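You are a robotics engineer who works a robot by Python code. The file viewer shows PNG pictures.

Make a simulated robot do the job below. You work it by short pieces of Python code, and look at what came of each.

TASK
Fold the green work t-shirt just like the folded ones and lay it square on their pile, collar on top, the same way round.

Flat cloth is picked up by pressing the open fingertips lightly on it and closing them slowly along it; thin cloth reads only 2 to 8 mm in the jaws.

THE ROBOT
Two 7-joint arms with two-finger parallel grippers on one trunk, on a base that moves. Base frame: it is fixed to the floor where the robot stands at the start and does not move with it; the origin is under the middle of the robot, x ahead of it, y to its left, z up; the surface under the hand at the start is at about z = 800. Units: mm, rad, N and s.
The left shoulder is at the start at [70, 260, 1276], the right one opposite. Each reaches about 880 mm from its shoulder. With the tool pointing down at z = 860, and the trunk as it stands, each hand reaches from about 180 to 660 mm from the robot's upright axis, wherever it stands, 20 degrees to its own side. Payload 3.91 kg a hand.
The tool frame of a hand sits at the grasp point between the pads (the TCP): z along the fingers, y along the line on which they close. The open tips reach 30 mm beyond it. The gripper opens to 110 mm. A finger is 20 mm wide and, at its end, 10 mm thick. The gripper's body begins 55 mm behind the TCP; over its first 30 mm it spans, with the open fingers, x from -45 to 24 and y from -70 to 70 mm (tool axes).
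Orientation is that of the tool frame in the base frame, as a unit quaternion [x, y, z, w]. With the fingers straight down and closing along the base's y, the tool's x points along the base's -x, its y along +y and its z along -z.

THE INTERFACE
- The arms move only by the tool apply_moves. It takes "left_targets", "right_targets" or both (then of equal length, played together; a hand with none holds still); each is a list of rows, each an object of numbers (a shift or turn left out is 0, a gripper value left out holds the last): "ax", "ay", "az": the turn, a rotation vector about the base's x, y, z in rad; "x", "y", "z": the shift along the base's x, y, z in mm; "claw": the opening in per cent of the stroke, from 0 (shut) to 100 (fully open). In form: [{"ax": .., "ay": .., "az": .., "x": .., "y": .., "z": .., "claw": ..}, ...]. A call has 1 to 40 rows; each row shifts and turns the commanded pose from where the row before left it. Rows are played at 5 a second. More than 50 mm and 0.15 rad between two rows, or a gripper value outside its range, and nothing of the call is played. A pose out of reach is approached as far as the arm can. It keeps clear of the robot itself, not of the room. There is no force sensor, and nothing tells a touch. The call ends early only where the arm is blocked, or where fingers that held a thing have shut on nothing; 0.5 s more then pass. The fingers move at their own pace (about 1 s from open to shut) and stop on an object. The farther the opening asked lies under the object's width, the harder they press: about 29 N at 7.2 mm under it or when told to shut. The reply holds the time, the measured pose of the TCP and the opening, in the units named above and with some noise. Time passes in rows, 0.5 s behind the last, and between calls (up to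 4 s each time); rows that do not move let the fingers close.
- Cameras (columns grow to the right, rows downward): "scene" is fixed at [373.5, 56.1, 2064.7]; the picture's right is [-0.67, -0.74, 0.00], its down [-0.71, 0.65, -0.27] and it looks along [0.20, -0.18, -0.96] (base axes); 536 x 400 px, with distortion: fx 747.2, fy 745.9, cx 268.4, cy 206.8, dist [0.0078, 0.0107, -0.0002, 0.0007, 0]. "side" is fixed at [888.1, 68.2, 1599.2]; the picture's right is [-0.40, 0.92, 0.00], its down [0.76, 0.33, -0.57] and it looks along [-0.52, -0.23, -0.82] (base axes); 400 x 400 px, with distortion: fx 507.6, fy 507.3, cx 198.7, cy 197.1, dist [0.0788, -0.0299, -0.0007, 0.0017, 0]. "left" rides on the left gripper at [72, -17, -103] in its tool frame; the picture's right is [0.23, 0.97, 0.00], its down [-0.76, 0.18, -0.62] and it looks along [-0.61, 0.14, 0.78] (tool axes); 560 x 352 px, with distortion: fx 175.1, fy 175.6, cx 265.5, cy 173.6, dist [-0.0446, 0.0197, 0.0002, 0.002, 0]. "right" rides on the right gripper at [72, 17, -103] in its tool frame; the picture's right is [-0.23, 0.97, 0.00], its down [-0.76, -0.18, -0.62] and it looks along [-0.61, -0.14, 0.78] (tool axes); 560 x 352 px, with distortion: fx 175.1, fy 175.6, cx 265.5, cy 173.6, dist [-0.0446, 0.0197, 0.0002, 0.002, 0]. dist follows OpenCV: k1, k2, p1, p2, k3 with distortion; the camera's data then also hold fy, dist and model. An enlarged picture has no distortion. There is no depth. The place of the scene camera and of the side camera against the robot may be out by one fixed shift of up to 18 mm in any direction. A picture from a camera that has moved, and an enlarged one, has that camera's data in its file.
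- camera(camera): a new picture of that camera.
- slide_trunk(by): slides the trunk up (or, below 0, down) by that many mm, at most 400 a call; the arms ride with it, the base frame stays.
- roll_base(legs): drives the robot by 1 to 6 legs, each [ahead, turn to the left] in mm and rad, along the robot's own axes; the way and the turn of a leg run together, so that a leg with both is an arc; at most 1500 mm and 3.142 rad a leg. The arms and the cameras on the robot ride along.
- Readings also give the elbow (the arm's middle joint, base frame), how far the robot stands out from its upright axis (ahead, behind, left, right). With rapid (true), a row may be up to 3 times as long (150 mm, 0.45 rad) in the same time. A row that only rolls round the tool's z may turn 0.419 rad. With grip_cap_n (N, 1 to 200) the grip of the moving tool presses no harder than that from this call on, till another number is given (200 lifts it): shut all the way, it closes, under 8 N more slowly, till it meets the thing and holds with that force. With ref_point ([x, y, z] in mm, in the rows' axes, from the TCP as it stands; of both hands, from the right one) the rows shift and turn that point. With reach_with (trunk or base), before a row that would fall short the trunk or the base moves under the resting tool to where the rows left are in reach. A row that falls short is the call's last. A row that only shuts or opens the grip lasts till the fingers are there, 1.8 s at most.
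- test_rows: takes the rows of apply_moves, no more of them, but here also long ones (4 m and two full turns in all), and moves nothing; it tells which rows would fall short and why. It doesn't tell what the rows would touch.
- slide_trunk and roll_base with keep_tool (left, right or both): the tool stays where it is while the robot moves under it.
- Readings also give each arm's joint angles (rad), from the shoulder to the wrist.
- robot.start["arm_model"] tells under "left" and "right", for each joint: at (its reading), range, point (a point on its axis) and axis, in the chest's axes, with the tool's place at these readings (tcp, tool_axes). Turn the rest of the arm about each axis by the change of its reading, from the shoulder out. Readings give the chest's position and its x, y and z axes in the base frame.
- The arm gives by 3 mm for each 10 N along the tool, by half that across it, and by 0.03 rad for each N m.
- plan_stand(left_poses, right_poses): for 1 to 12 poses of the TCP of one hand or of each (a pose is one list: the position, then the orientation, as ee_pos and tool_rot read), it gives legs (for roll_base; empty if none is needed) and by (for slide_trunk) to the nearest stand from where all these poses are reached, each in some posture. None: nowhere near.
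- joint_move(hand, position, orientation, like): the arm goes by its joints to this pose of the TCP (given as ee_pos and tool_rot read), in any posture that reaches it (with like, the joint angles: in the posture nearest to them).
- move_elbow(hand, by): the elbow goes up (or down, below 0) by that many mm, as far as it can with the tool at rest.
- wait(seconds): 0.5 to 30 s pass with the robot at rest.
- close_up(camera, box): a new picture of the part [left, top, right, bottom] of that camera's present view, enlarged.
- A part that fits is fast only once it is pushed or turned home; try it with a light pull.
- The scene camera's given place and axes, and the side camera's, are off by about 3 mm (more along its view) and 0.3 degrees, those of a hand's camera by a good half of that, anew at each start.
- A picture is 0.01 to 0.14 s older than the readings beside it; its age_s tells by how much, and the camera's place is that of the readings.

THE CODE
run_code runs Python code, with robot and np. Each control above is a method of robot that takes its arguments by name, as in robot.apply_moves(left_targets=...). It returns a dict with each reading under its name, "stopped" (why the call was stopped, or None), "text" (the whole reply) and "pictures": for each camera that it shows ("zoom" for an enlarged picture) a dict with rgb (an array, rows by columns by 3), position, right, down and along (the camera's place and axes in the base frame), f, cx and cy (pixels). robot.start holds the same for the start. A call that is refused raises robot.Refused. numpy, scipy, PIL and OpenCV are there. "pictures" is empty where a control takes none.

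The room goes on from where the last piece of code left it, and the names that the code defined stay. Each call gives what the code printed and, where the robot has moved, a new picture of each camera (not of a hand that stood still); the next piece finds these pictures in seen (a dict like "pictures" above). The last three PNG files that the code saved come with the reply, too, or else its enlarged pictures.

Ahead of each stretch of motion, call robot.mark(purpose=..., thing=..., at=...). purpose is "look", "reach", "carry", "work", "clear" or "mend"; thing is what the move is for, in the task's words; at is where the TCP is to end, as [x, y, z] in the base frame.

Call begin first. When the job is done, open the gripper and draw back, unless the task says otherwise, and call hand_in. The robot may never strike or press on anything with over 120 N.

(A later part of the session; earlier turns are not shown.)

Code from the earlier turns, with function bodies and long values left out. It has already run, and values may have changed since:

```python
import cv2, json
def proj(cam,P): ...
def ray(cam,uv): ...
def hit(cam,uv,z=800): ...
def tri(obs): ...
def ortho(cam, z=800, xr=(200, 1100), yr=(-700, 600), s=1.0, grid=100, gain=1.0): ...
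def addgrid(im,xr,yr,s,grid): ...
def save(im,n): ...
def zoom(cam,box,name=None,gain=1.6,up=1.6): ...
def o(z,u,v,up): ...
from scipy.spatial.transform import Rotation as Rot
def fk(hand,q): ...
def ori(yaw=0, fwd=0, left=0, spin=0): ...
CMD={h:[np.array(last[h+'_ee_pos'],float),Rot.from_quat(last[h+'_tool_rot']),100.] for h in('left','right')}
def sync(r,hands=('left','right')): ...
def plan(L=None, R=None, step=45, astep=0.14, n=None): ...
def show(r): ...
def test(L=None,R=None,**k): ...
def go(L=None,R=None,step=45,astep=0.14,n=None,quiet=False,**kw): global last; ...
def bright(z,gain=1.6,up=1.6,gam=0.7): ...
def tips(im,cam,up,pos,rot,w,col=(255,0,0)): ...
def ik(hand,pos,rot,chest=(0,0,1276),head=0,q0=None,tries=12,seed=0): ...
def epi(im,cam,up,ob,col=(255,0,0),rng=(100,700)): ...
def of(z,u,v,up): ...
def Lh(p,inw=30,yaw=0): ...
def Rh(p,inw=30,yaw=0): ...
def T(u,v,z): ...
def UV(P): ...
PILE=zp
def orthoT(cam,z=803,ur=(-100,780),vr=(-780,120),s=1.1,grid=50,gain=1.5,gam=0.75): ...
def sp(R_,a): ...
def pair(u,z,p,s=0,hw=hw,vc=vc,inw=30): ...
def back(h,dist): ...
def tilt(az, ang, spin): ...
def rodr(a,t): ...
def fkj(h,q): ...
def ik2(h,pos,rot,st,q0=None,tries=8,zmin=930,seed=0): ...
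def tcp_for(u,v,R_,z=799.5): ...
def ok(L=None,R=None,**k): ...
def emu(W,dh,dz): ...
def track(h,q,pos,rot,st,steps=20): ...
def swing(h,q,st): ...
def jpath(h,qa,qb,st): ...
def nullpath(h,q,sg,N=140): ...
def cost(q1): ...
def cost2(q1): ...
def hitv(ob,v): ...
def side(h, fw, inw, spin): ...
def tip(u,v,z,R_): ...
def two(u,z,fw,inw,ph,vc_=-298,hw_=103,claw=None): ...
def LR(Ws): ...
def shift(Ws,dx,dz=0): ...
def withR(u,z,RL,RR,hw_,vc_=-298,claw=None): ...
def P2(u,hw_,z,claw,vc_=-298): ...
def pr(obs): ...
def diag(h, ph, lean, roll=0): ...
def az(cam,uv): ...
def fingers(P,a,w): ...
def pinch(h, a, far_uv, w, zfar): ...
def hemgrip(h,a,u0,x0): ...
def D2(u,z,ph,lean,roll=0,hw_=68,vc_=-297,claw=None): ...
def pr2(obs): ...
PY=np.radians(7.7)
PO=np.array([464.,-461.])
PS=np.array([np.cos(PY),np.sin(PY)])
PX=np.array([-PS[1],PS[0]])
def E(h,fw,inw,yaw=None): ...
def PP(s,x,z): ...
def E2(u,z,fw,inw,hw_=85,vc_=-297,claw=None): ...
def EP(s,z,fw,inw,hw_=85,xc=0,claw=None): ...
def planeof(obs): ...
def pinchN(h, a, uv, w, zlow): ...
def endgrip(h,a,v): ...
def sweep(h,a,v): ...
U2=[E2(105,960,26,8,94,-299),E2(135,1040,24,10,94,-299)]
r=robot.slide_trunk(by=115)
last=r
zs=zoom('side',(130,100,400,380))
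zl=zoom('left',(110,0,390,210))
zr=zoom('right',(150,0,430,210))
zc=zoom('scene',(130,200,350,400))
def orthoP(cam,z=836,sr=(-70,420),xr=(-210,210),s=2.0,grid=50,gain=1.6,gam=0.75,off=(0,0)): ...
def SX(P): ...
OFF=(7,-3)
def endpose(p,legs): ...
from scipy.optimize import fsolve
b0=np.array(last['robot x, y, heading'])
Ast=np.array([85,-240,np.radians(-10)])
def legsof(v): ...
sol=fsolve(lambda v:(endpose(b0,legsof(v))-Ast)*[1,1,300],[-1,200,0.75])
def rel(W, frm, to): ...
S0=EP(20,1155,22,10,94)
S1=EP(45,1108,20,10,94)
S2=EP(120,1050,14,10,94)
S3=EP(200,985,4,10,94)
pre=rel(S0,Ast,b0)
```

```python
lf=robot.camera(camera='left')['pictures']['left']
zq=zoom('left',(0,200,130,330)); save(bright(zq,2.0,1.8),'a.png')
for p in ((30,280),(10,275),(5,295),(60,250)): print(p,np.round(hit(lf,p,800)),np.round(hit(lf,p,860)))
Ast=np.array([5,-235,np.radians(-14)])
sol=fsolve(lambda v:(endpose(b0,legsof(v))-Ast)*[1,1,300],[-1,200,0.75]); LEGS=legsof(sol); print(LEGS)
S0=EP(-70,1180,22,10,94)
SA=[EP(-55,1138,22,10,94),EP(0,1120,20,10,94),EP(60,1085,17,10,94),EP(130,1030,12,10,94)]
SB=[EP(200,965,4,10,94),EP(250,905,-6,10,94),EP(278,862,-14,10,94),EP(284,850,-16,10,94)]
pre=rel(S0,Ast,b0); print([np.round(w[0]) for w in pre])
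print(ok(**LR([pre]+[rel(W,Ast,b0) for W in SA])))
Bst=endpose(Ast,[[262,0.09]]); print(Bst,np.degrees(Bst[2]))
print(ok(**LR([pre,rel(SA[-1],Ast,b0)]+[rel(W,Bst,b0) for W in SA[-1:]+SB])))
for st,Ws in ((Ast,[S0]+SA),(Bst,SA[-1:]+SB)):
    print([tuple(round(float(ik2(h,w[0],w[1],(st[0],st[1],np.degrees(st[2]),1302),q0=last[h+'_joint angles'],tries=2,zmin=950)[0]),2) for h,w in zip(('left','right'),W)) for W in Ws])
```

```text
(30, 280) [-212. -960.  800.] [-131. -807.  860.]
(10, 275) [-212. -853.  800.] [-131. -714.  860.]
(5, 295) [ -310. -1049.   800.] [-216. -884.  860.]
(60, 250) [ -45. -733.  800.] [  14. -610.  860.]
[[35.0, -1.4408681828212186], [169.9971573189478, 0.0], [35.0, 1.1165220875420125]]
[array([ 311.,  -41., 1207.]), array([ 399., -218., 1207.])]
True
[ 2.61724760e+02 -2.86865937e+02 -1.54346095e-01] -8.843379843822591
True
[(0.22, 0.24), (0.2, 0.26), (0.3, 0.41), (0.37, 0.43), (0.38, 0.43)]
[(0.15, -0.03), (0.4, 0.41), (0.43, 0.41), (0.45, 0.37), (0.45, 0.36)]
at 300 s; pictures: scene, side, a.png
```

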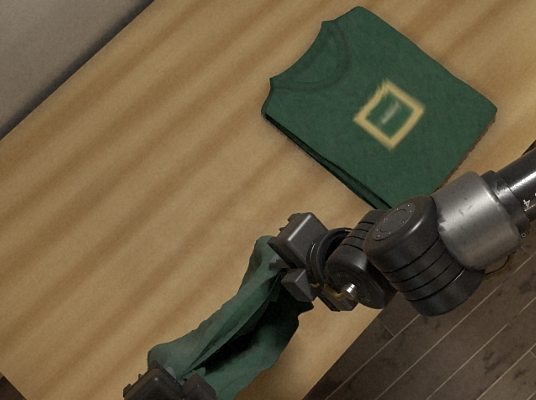

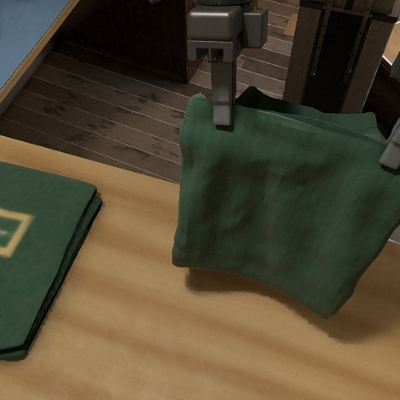

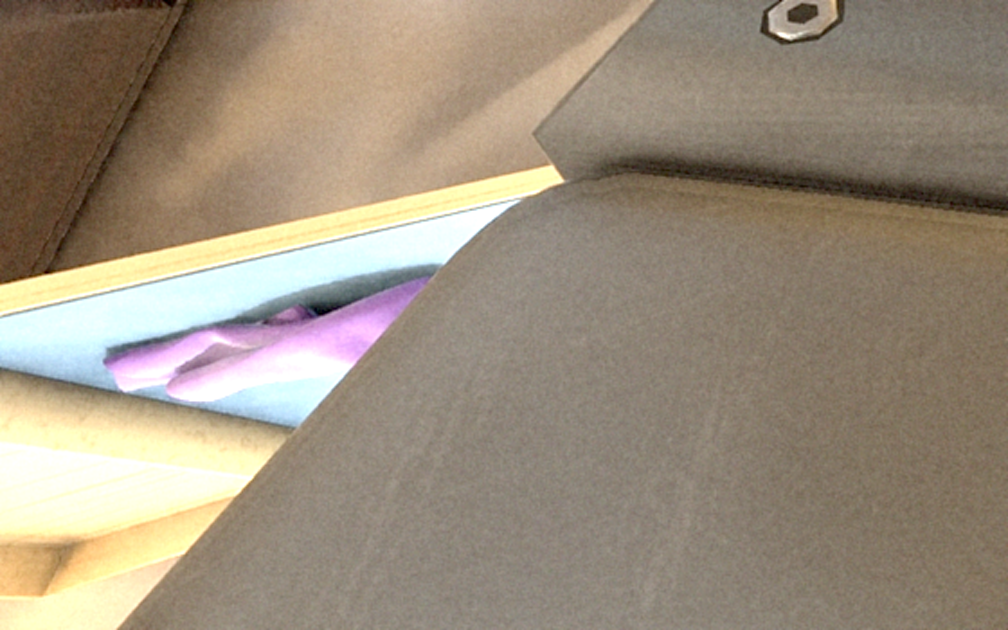

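```python
Ast=np.array([15,-175,np.radians(-22)])
sol=fsolve(lambda v:(endpose(b0,legsof(v))-Ast)*[1,1,300],[-1,120,0.6]); LEGS=legsof(sol); print(LEGS)
S0=EP(-70,1183,22,10,94)
SA=[EP(-55,1138,22,10,94),EP(0,1120,20,10,94),EP(60,1085,17,10,94),EP(130,1030,12,10,94),EP(165,998,8,10,94)]
pre=rel(S0,Ast,b0); print([np.round(w[0]) for w in pre])
mg=[tuple(round(float(ik2(h,w[0],w[1],(Ast[0],Ast[1],np.degrees(Ast[2]),1302),q0=last[h+'_joint angles'],tries=2,zmin=950)[0]),2) for h,w in zip(('left','right'),W)) for W in [S0]+SA]; print(mg)
if ok(**LR([pre]+[rel(W,Ast,b0) for W in SA])) and min(mg[0])>0.1:
    r=go(**LR([pre]),step=35,quiet=True)
    r=robot.roll_base(legs=LEGS); last=r; sync(r); show(r)
    for h in ('left','right'):
        t_=CMD[h][0]+30*CMD[h][1].apply([0,0,1]); print(h,SX(t_),round(t_[2],1))
```

```text
[[35.0, -1.2753359652127643], [115.90396680609548, 0.0], [35.0, 0.8113635297740118]]
[array([ 327.,  -44., 1210.]), array([ 439., -208., 1210.])]
[(0.19, 0.38), (0.17, 0.41), (0.28, 0.43), (0.35, 0.44), (0.37, 0.42), (0.38, 0.2)]
left [ 369.1 -374.3 1210.8] err [0. 0. 0.] aerr 0.000 w 6.1 q [2.347, -0.211, -1.752, 1.984, -1.222, 0.234, 2.679] elb [379.0, -156.0, 1553.0]
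right [ 394.8 -573.  1211.7] err [0. 0. 0.] aerr 0.000 w 5.3 q [2.227, 0.805, -1.972, 2.082, -1.009, 0.288, 0.813] elb [101.0, -761.0, 1465.0]
t 310.2 stopped None base [9.7, -173.1, -0.379] chest z 1302.3
left [-71.3  93.4] 1183.4
right [-72.4 -96.5] 1184.3
at 310 s; pictures: scene, right, left, side
```

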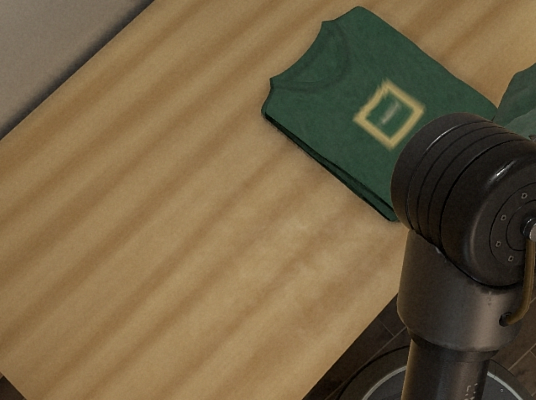

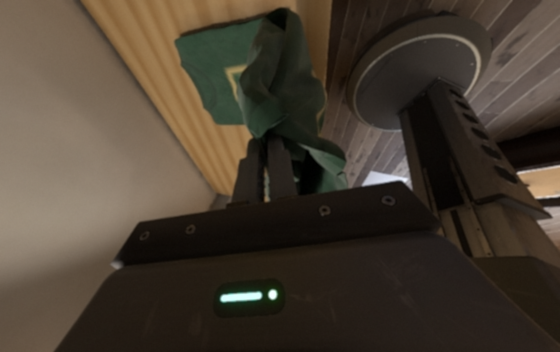

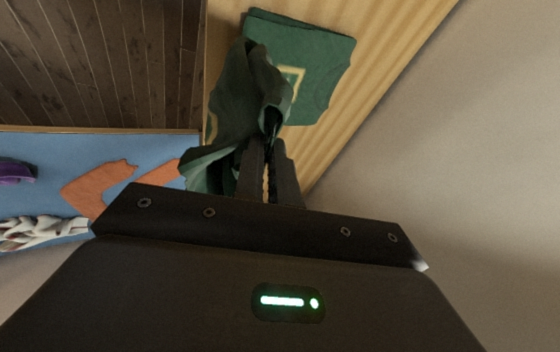

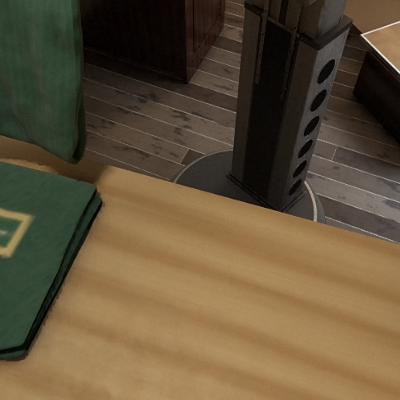

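```python
zs=zoom('side',(0,90,140,230)); zl=zoom('left',(190,0,390,140)); zr=zoom('right',(150,0,350,140))
save(bright(zs,1.8,2.0),'a.png'); save(np.vstack([bright(zl,2.0,1.8),bright(zr,2.0,1.8)]),'b.png')
save(np.hstack([orthoP(zl,s=1.6),orthoP(zr,s=1.6)]),'c.png')
```

```text
at 312 s; pictures: a.png, b.png, c.png
```

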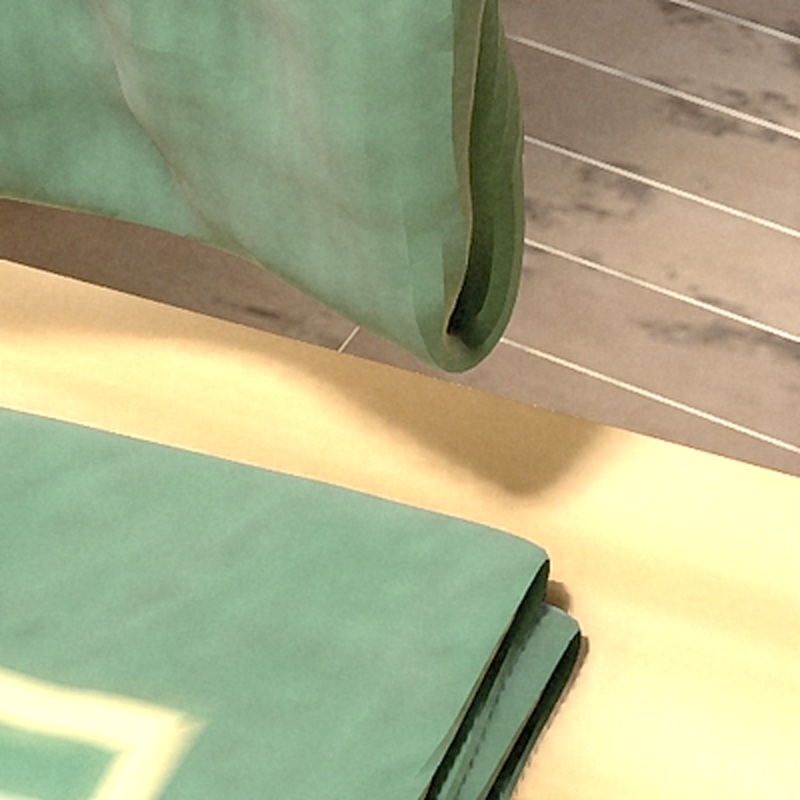

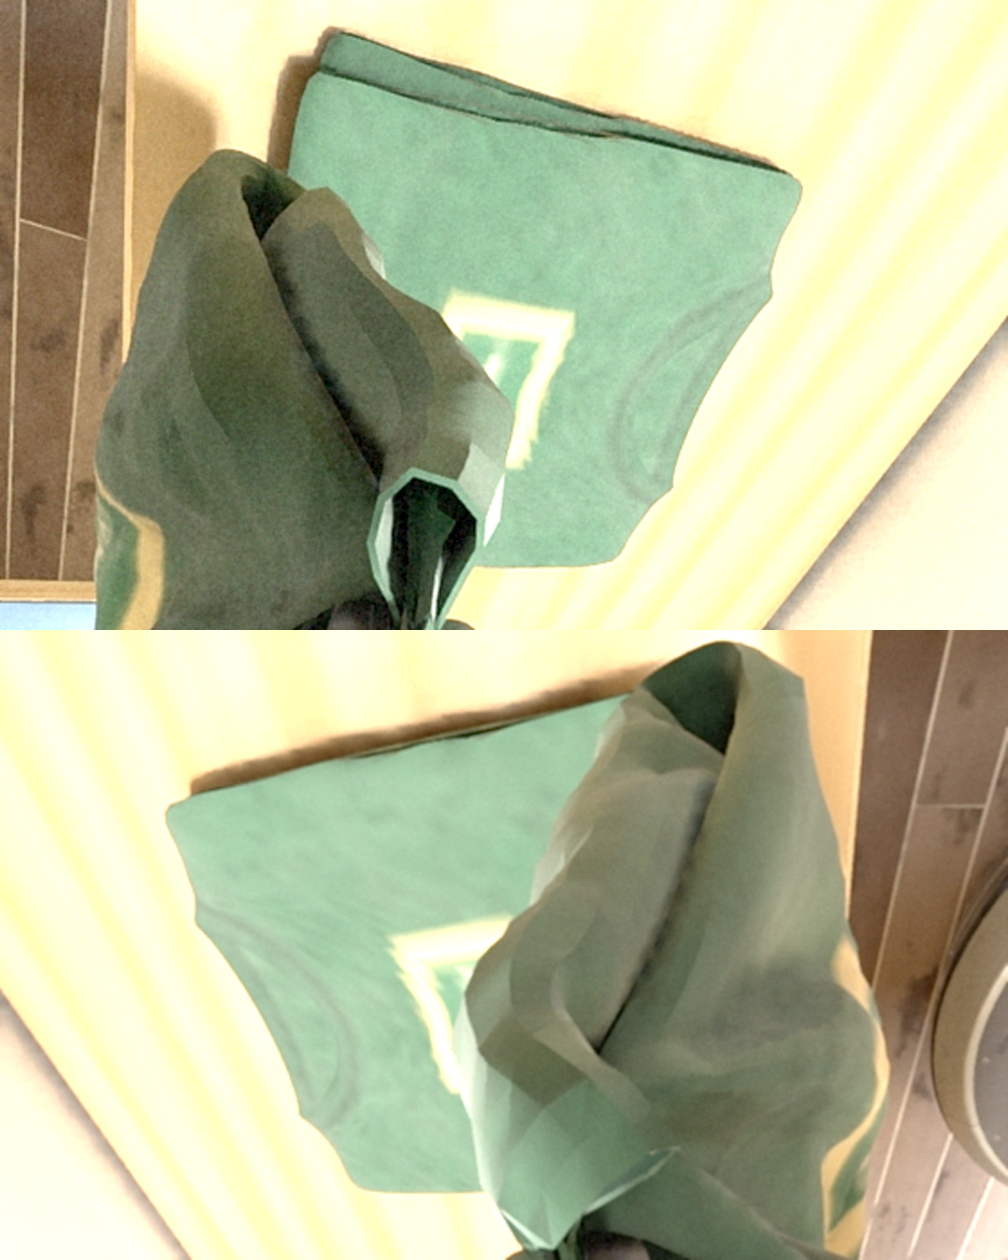

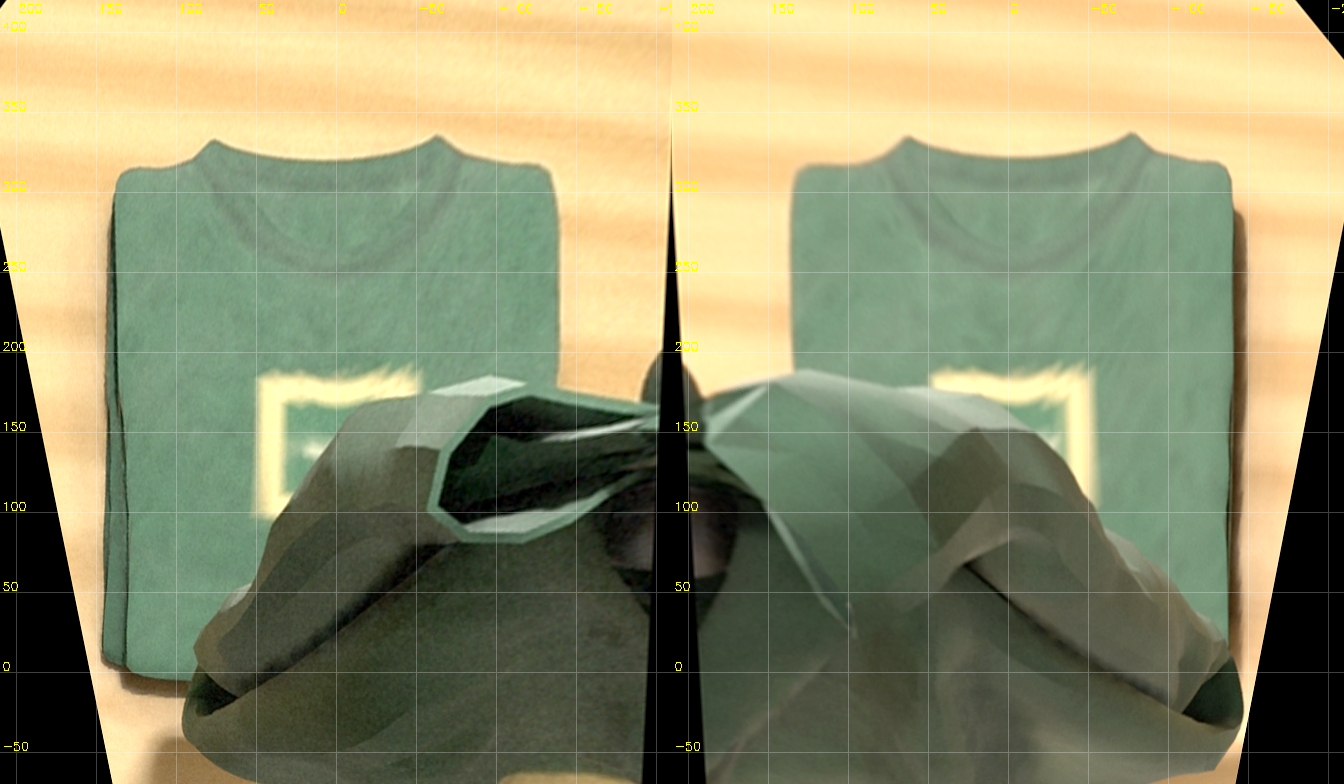

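```python
P,e=tri([o(zs,455,370,2.0),o(zl,228,150,1.8)]); print('left lower corner',SX(P),round(P[2],1),e)
def EQ(s,z,fw,inw,xc=0,ds=0,hw_=94,claw=None):
    a,b=E('left',fw,inw,PY),E('right',fw,inw,PY)
    return (PP(s+ds/2,xc+hw_,z)-30*a.apply([0,0,1]),a,claw),(PP(s-ds/2,xc-hw_,z)-30*b.apply([0,0,1]),b,claw)
SA=[EQ(-55,1140,22,10,10),EQ(0,1120,20,10,12),EQ(60,1085,17,10,10,4),EQ(130,1030,12,10,7,6),EQ(165,998,8,10,5,8)]
robot.mark(purpose='carry',thing='green work t-shirt (folded, onto the pile)',at=[float(x) for x in EQ(284,850,-16,10)[0][0]])
if ok(**LR(SA)):
    r=go(**LR(SA),step=30)
    zs=zoom('side',(0,100,180,380)); save(bright(zs,1.8,2.2),'a.png')
    zl=zoom('left',(90,0,390,200)); zr=zoom('right',(150,0,450,200))
    save(np.vstack([bright(zl,2.0,1.8),bright(zr,2.0,1.8)]),'b.png')
```

```text
left lower corner [-35.1  92.4] 850.9 [6.9, 6.9]
left [ 614.3 -334.9 1027.4] err [0.9 0.7 0.1] aerr 0.004 w 6.1 q [1.843, 0.096, -2.175, 1.435, -0.904, 0.155, 1.885] elb [522.0, -85.0, 1387.0]
right [ 634.3 -531.4 1026.6] err [ 2.2  1.9 -0.7] aerr 0.002 w 5.3 q [1.682, -0.063, -2.339, 0.614, -0.899, 0.799, 0.429] elb [347.0, -537.0, 1323.0]
t 315.7 stopped None base [9.7, -173.1, -0.379] chest z 1302.0
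at 316 s; pictures: scene, right, left, side, a.png, b.png
```

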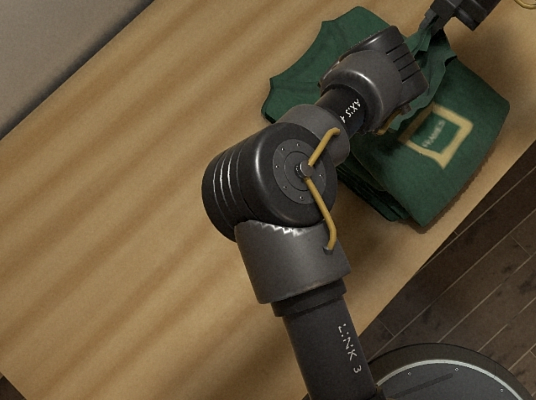

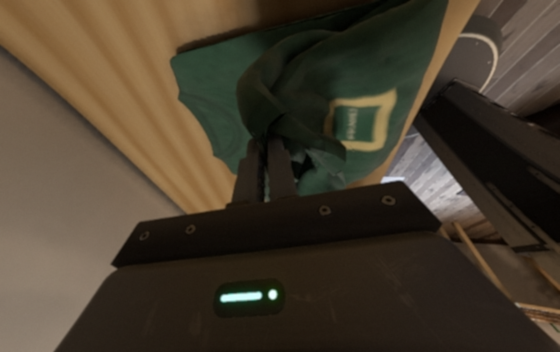

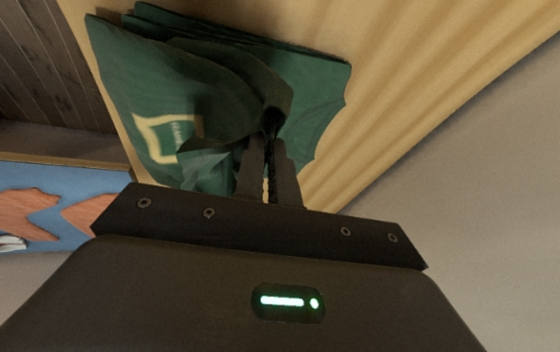

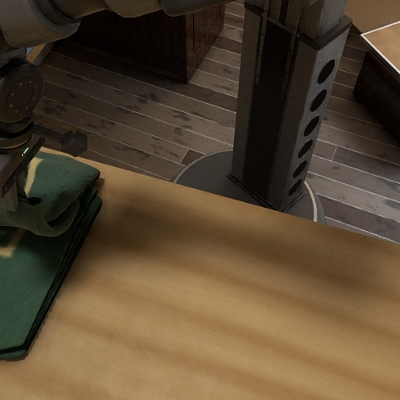

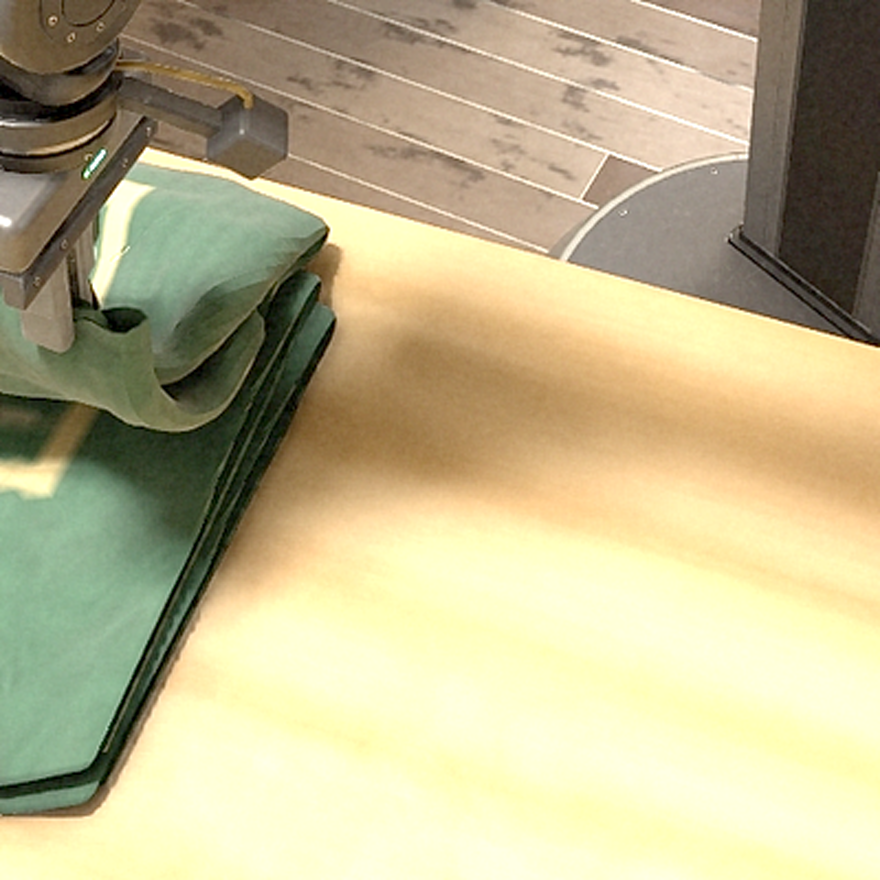

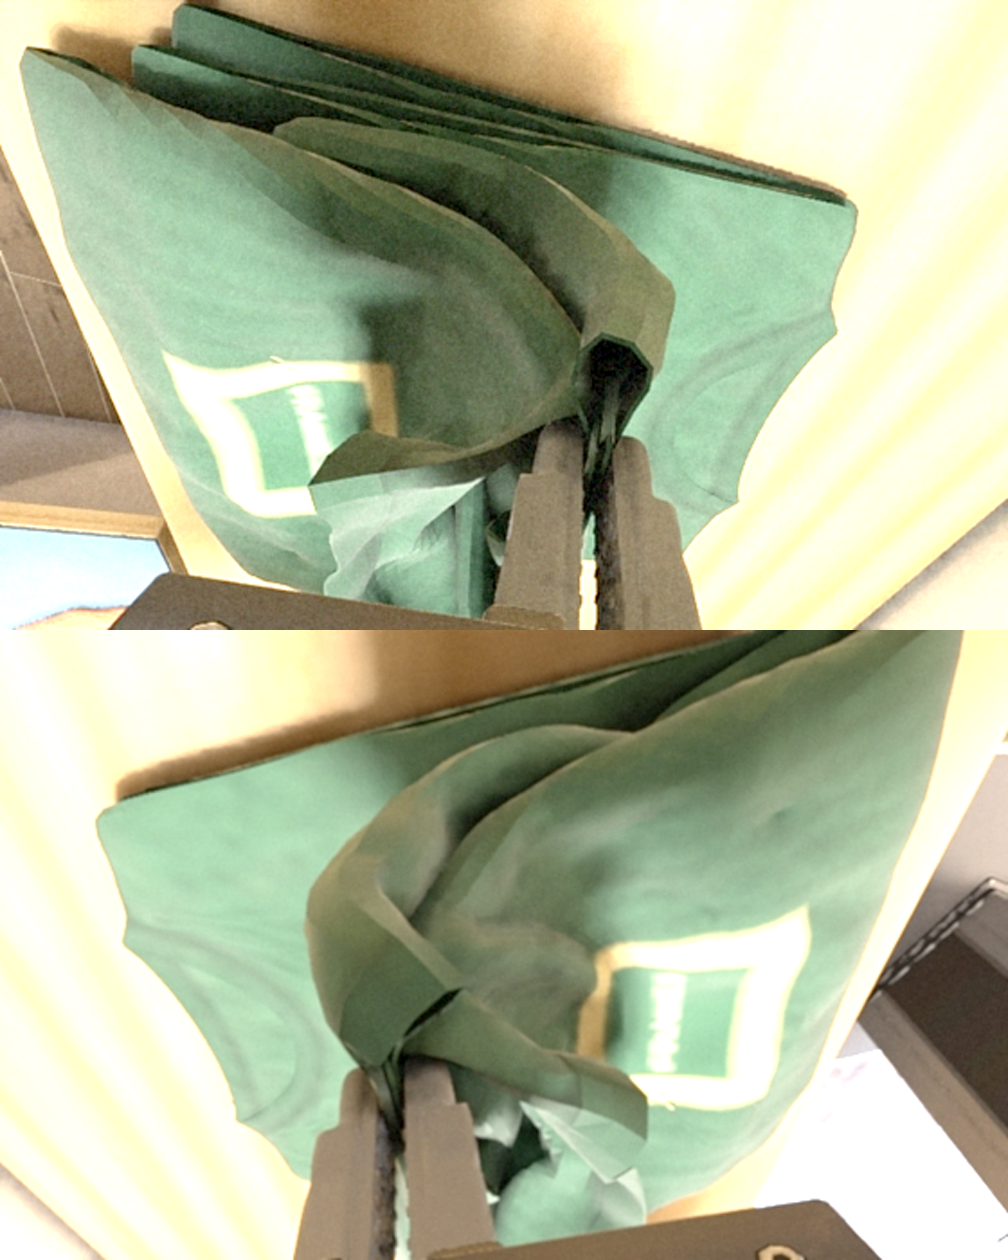

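```python
zc=zoom('scene',(300,30,536,260))
zr2=zoom('right',(300,0,480,110))
save(np.hstack([orthoP(zc,z=846,sr=(-100,250),s=1.7,off=OFF),orthoP(zl,z=846,sr=(-100,250),s=1.7,gain=1.9)]),'a.png')
P,e=tri([o(zs,328,228,2.2),o(zl,25,50,1.8)]); print('left fold corner',SX(P),round(P[2],1),e)
b0=np.array(last['robot x, y, heading']); Bst=np.array([255,-275,np.radians(-11)])
def legs2(v): return [[float(v[0]),float(v[1])],[50.,float(v[2])]]
sol=fsolve(lambda v:(endpose(b0,legs2(v))-Bst)*[1,1,300],[220,-0.1,0.3]); LEGS=legs2(sol); print(LEGS)
SB=[EQ(205,960,3,10,3,8),EQ(250,905,-6,10,0,8),EQ(278,865,-14,10,-2,8)]
for st,Ws in ((Bst,SA[-1:]+SB+[EQ(300,850,-16,10),EQ(345,850,0,10)]),):
    print([tuple(round(float(ik2(h,w[0],w[1],(st[0],st[1],np.degrees(st[2]),1302),q0=last[h+'_joint angles'],tries=2,zmin=950)[0]),2) for h,w in zip(('left','right'),W)) for W in Ws])
```

```text
left fold corner [-49.3 110.5] 791.2 [3.4, 3.4]
[[215.96939030026766, -0.06450000666650926], [50.0, 0.251513788947133]]
[(0.27, 0.24), (0.41, 0.42), (0.43, 0.4), (0.45, 0.36), (0.44, 0.35), (0.43, 0.41)]
at 318 s; pictures: a.png
```

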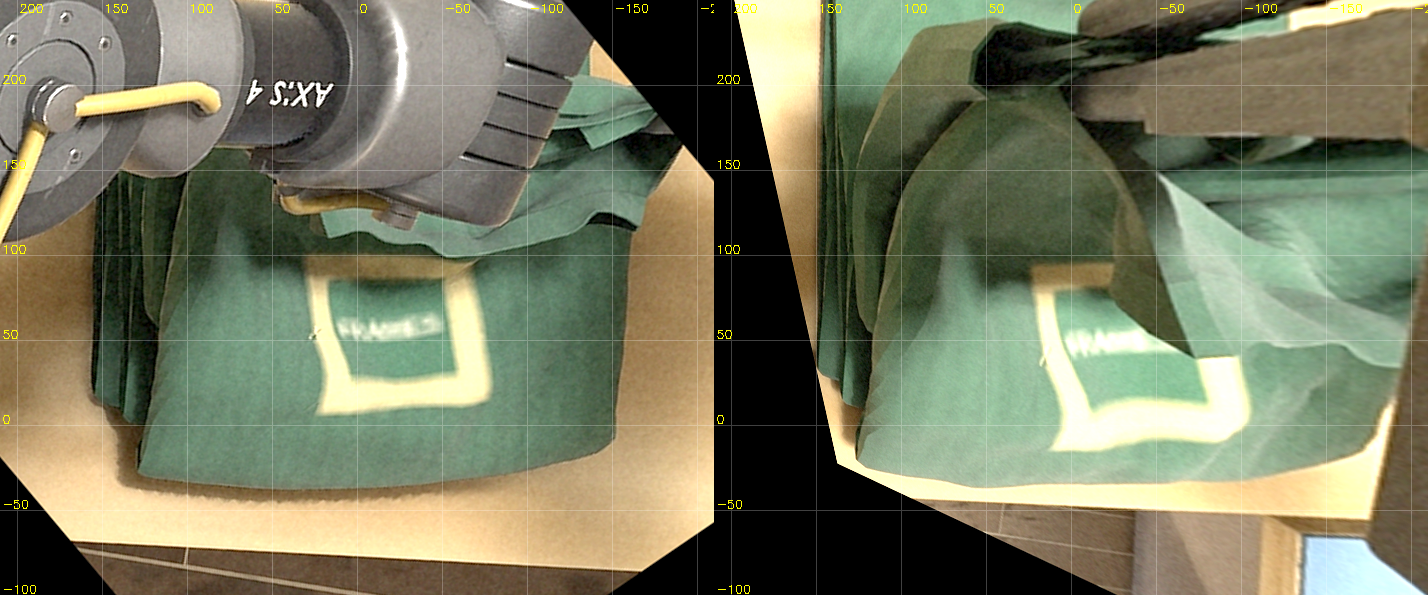

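```python
r=robot.roll_base(legs=LEGS,keep_tool='both'); last=r; sync(r); show(r)
for h in ('left','right'):
    t_=CMD[h][0]+30*CMD[h][1].apply([0,0,1]); print(h,SX(t_),round(t_[2],1))
SB=[EQ(205,962,3,10,6,12),EQ(250,910,-6,10,5,14)]
if not r['stopped'] and ok(**LR(SB)):
    r=go(**LR(SB),step=30)
    zc=zoom('scene',(260,0,536,260)); save(orthoP(zc,z=850,sr=(-100,400),s=1.9,off=OFF),'a.png')
    zl=zoom('left',(40,0,390,220)); zr=zoom('right',(150,0,500,220))
    save(np.vstack([bright(zl,2.0,1.8),bright(zr,2.0,1.8)]),'b.png')
```

```text
left [ 613.6 -338.2 1027.2] err [0. 0. 0.] aerr 0.000 w 6.1 q [1.915, -0.086, -2.009, 2.267, -1.03, -0.232, 2.601] elb [718.0, -169.0, 1416.0]
right [ 631.8 -534.7 1027.2] err [0. 0. 0.] aerr 0.000 w 5.3 q [1.82, 0.597, -2.012, 2.278, -1.005, -0.112, 1.269] elb [550.0, -797.0, 1371.0]
t 325.9 stopped None base [258.3, -274.0, -0.209] chest z 1302.5
left [168.7  96.5] 997.9
right [160.5 -90.4] 997.9
left [ 708. -323.  940.] err [ 0.2 -0.1  0.6] aerr 0.006 w 6.1 q [1.669, 0.176, -2.124, 1.85, -0.824, -0.024, 1.976] elb [758.0, -74.0, 1323.0]
right [ 720.2 -521.7  939.7] err [-0.3 -0.3  0.3] aerr 0.004 w 5.3 q [1.628, 0.347, -2.063, 1.632, -1.012, 0.213, 0.955] elb [611.0, -722.0, 1308.0]
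t 328.3 stopped None base [258.3, -274.0, -0.209] chest z 1302.0
at 329 s; pictures: scene, right, left, side, a.png, b.png
```

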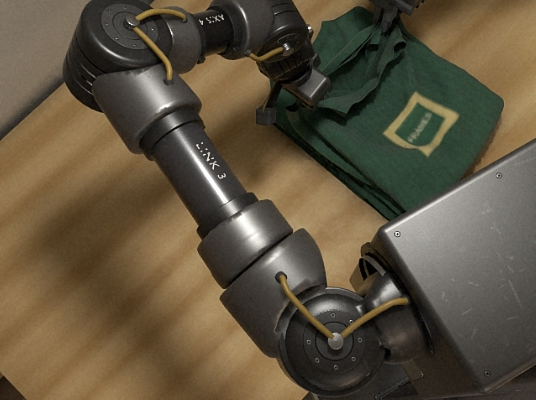

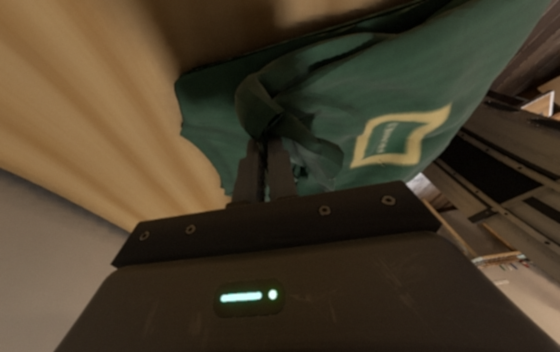

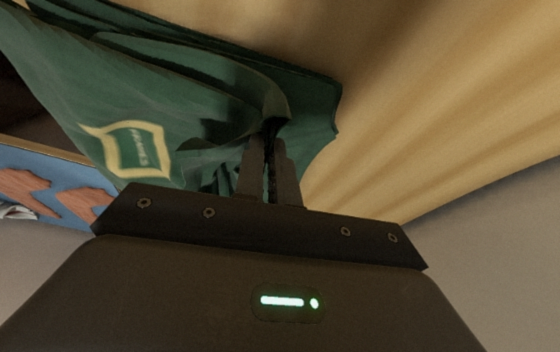

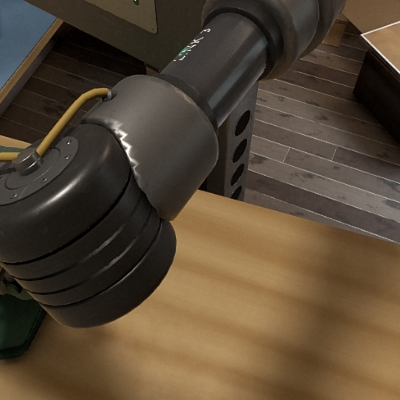

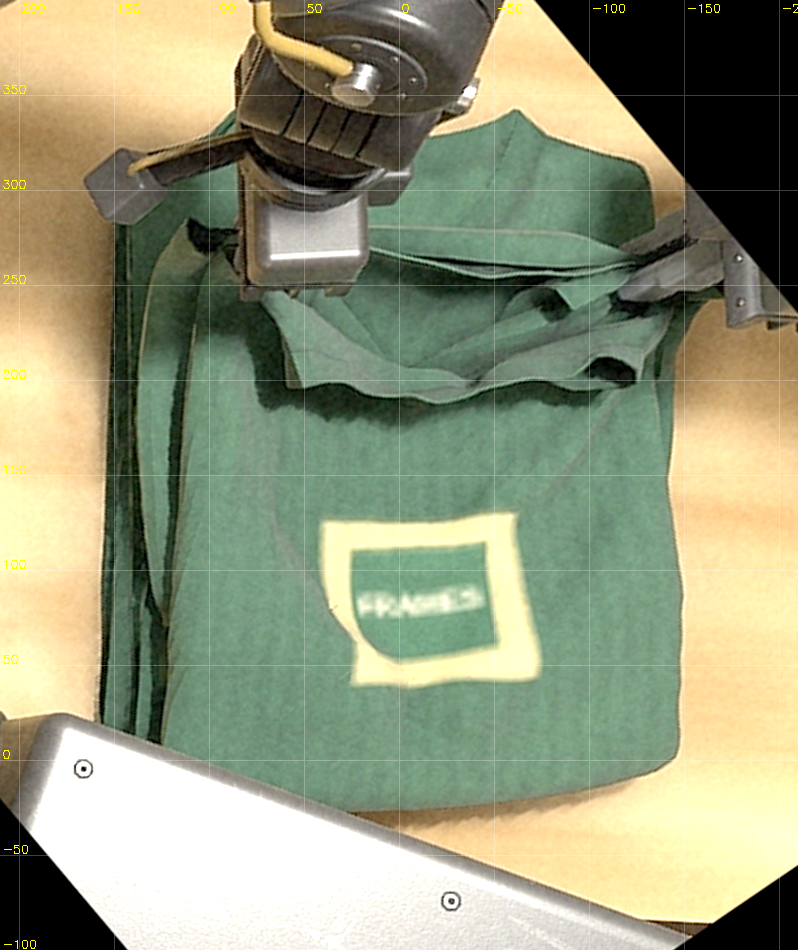

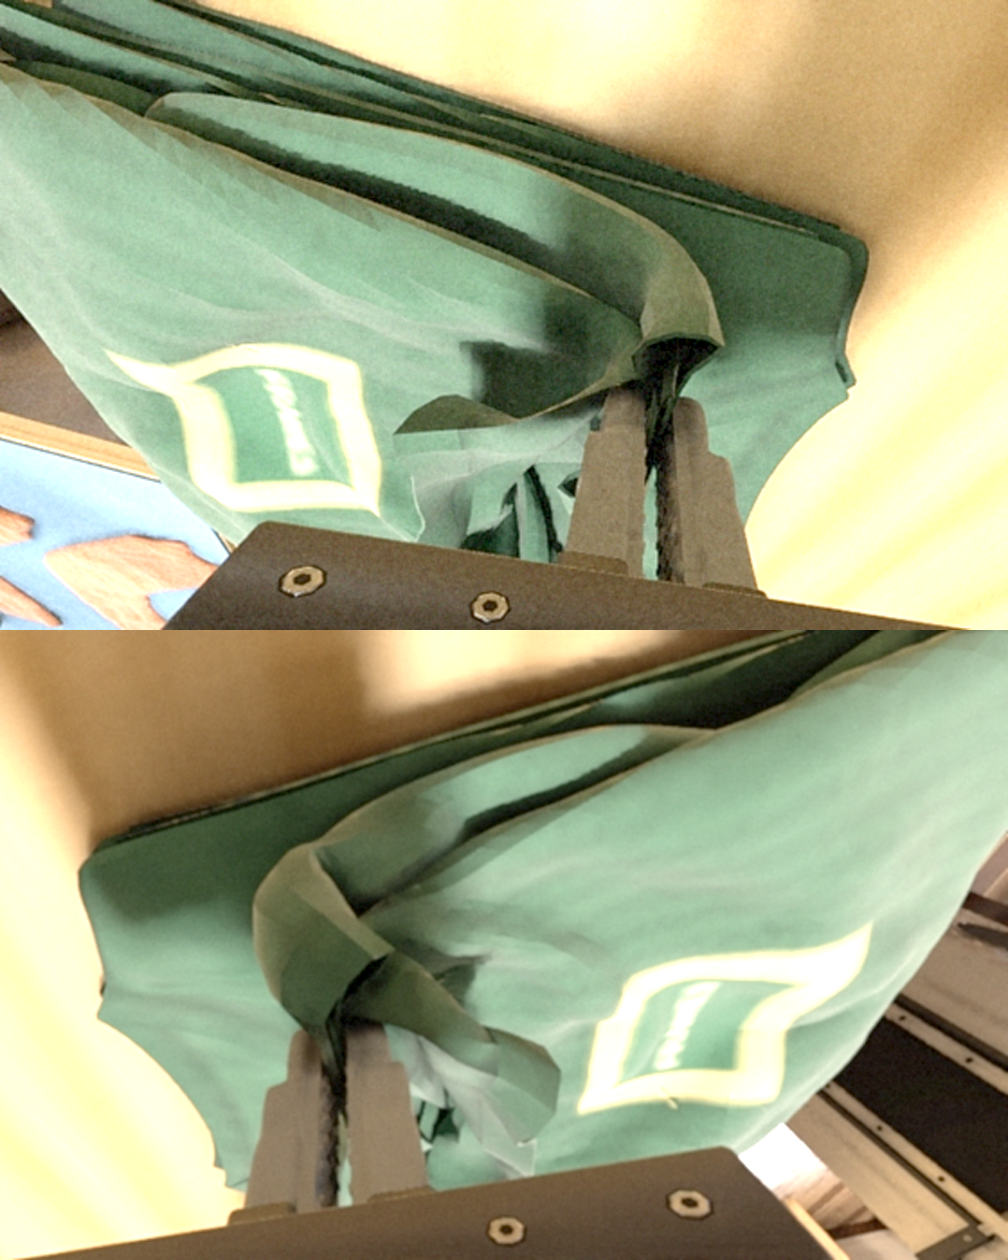

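```python
SC=[EQ(276,872,-14,8,4,12),EQ(286,852,-18,6,2,10)]
if ok(**LR(SC)):
    r=go(**LR(SC),n=[3,3])
    zc=zoom('scene',(260,0,536,260)); save(orthoP(zc,z=850,sr=(-100,400),s=1.9,off=OFF),'a.png')
    zl=zoom('left',(40,0,390,220)); zr=zoom('right',(150,0,500,220))
    save(np.vstack([bright(zl,2.0,1.8),bright(zr,2.0,1.8)]),'b.png')
```

```text
left [ 748.9 -322.6  880.8] err [ 0.7 -0.1  0.4] aerr 0.005 w 6.3 q [1.531, 0.117, -2.18, 1.415, -0.812, 0.347, 1.71] elb [755.0, -95.0, 1269.0]
right [ 764.4 -516.2  880.3] err [ 0.1  0.2 -0.1] aerr 0.004 w 5.5 q [1.503, 0.023, -2.25, 1.007, -1.117, 0.565, 0.703] elb [646.0, -607.0, 1257.0]
t 334.9 stopped None base [258.3, -274.0, -0.209] chest z 1302.0
at 336 s; pictures: scene, right, left, side, a.png, b.png
```

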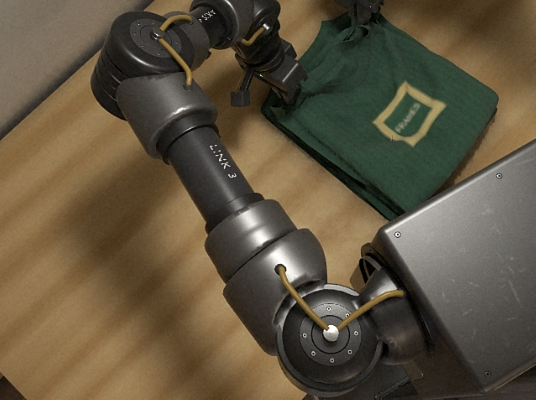

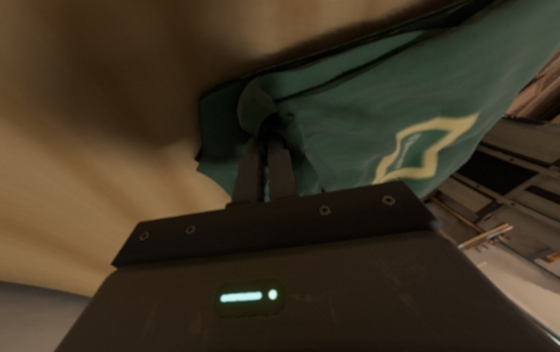

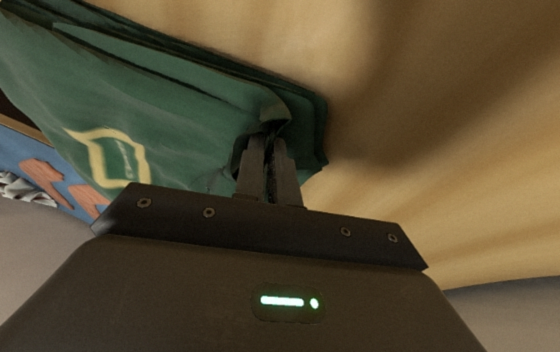

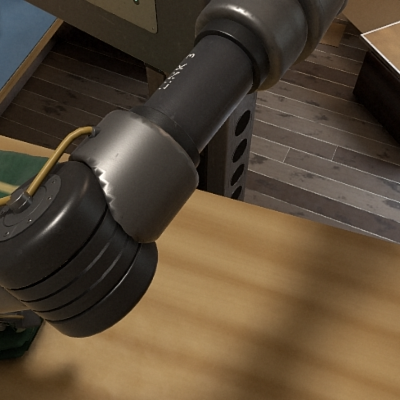

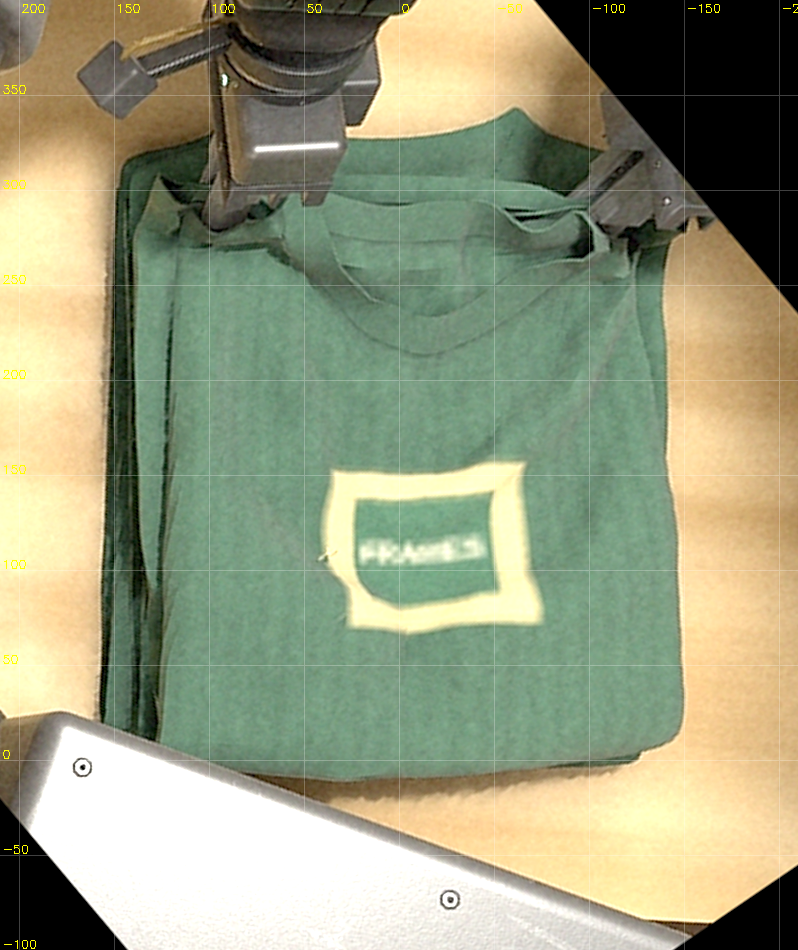

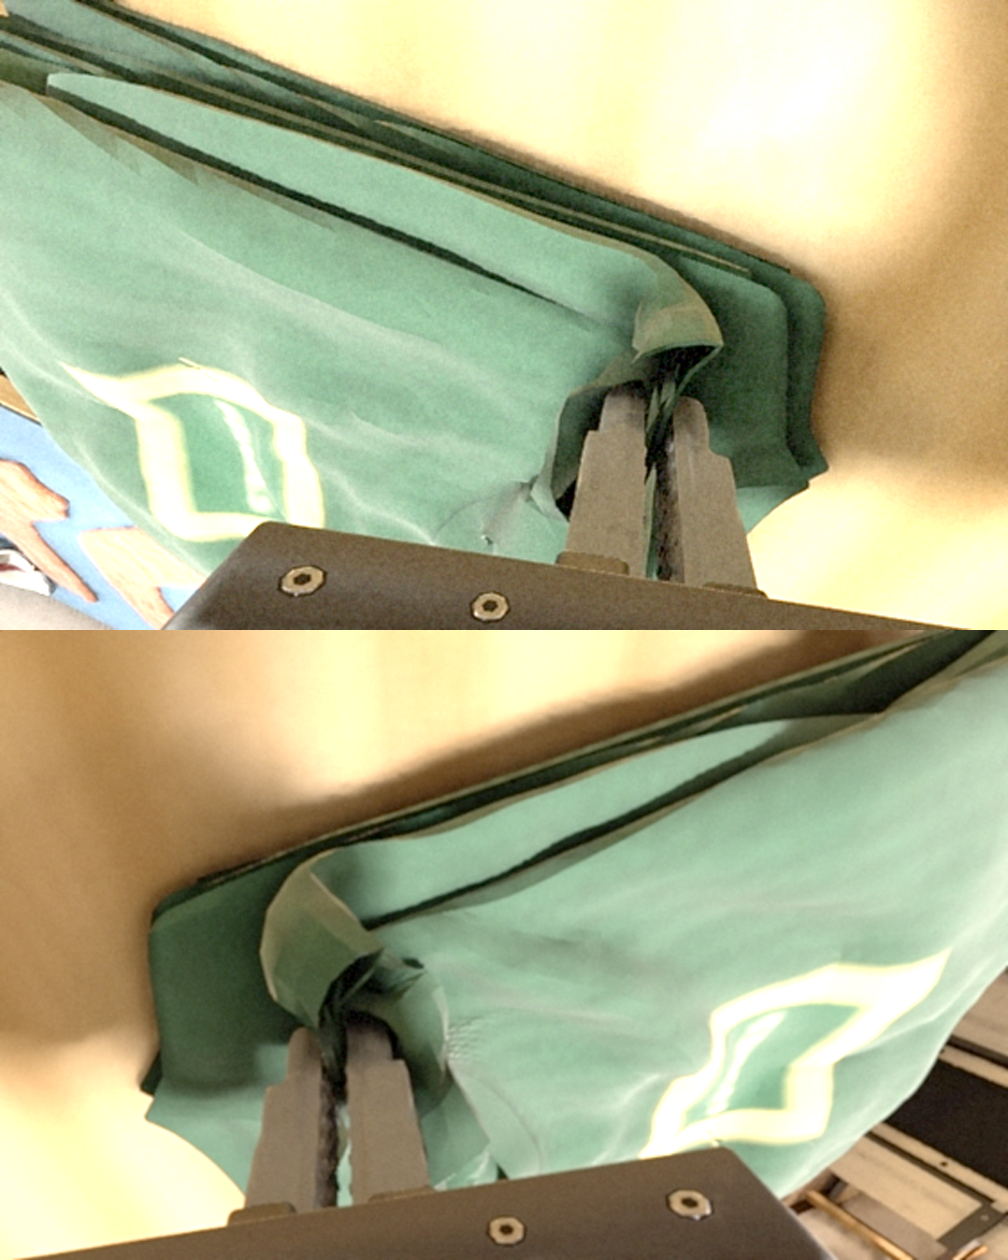

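```python
RL=[EQ(297,851,-18,6,2,10,claw=25),EQ(328,850,-14,6,2,10,97,claw=28),EQ(345,880,-6,14,2,6,115,claw=36),EQ(325,915,0,30,0,0,165,claw=40)]
robot.mark(purpose='clear',thing='green work t-shirt (let go on the pile)',at=[float(x) for x in RL[-1][0][0]])
if ok(**LR(RL)):
    r=go(**LR(RL),n=[4,3,2,0])
    zc=zoom('scene',(250,0,520,250)); save(orthoP(zc,z=850,sr=(-60,400),s=2.1,off=OFF),'a.png')
    zl=zoom('left',(100,0,380,190)); zr=zoom('right',(160,0,440,190))
    save(np.vstack([bright(zl,2.0,1.8),bright(zr,2.2,1.8)]),'b.png')
```

```text
left [ 762.  -238.6  941.9] err [0.  0.5 0.9] aerr 0.004 w 42.2 q [1.6, 0.625, -2.159, 1.983, -0.496, -0.206, 1.527] elb [738.0, 94.0, 1295.0]
right [ 809.3 -595.8  941.3] err [-0.9  0.   0.3] aerr 0.004 w 42.6 q [1.539, 0.431, -2.059, 1.115, -0.855, 0.658, 0.499] elb [594.0, -748.0, 1277.0]
t 339.7 stopped None base [258.3, -274.0, -0.209] chest z 1302.9
at 340 s; pictures: scene, right, left, side, a.png, b.png
```

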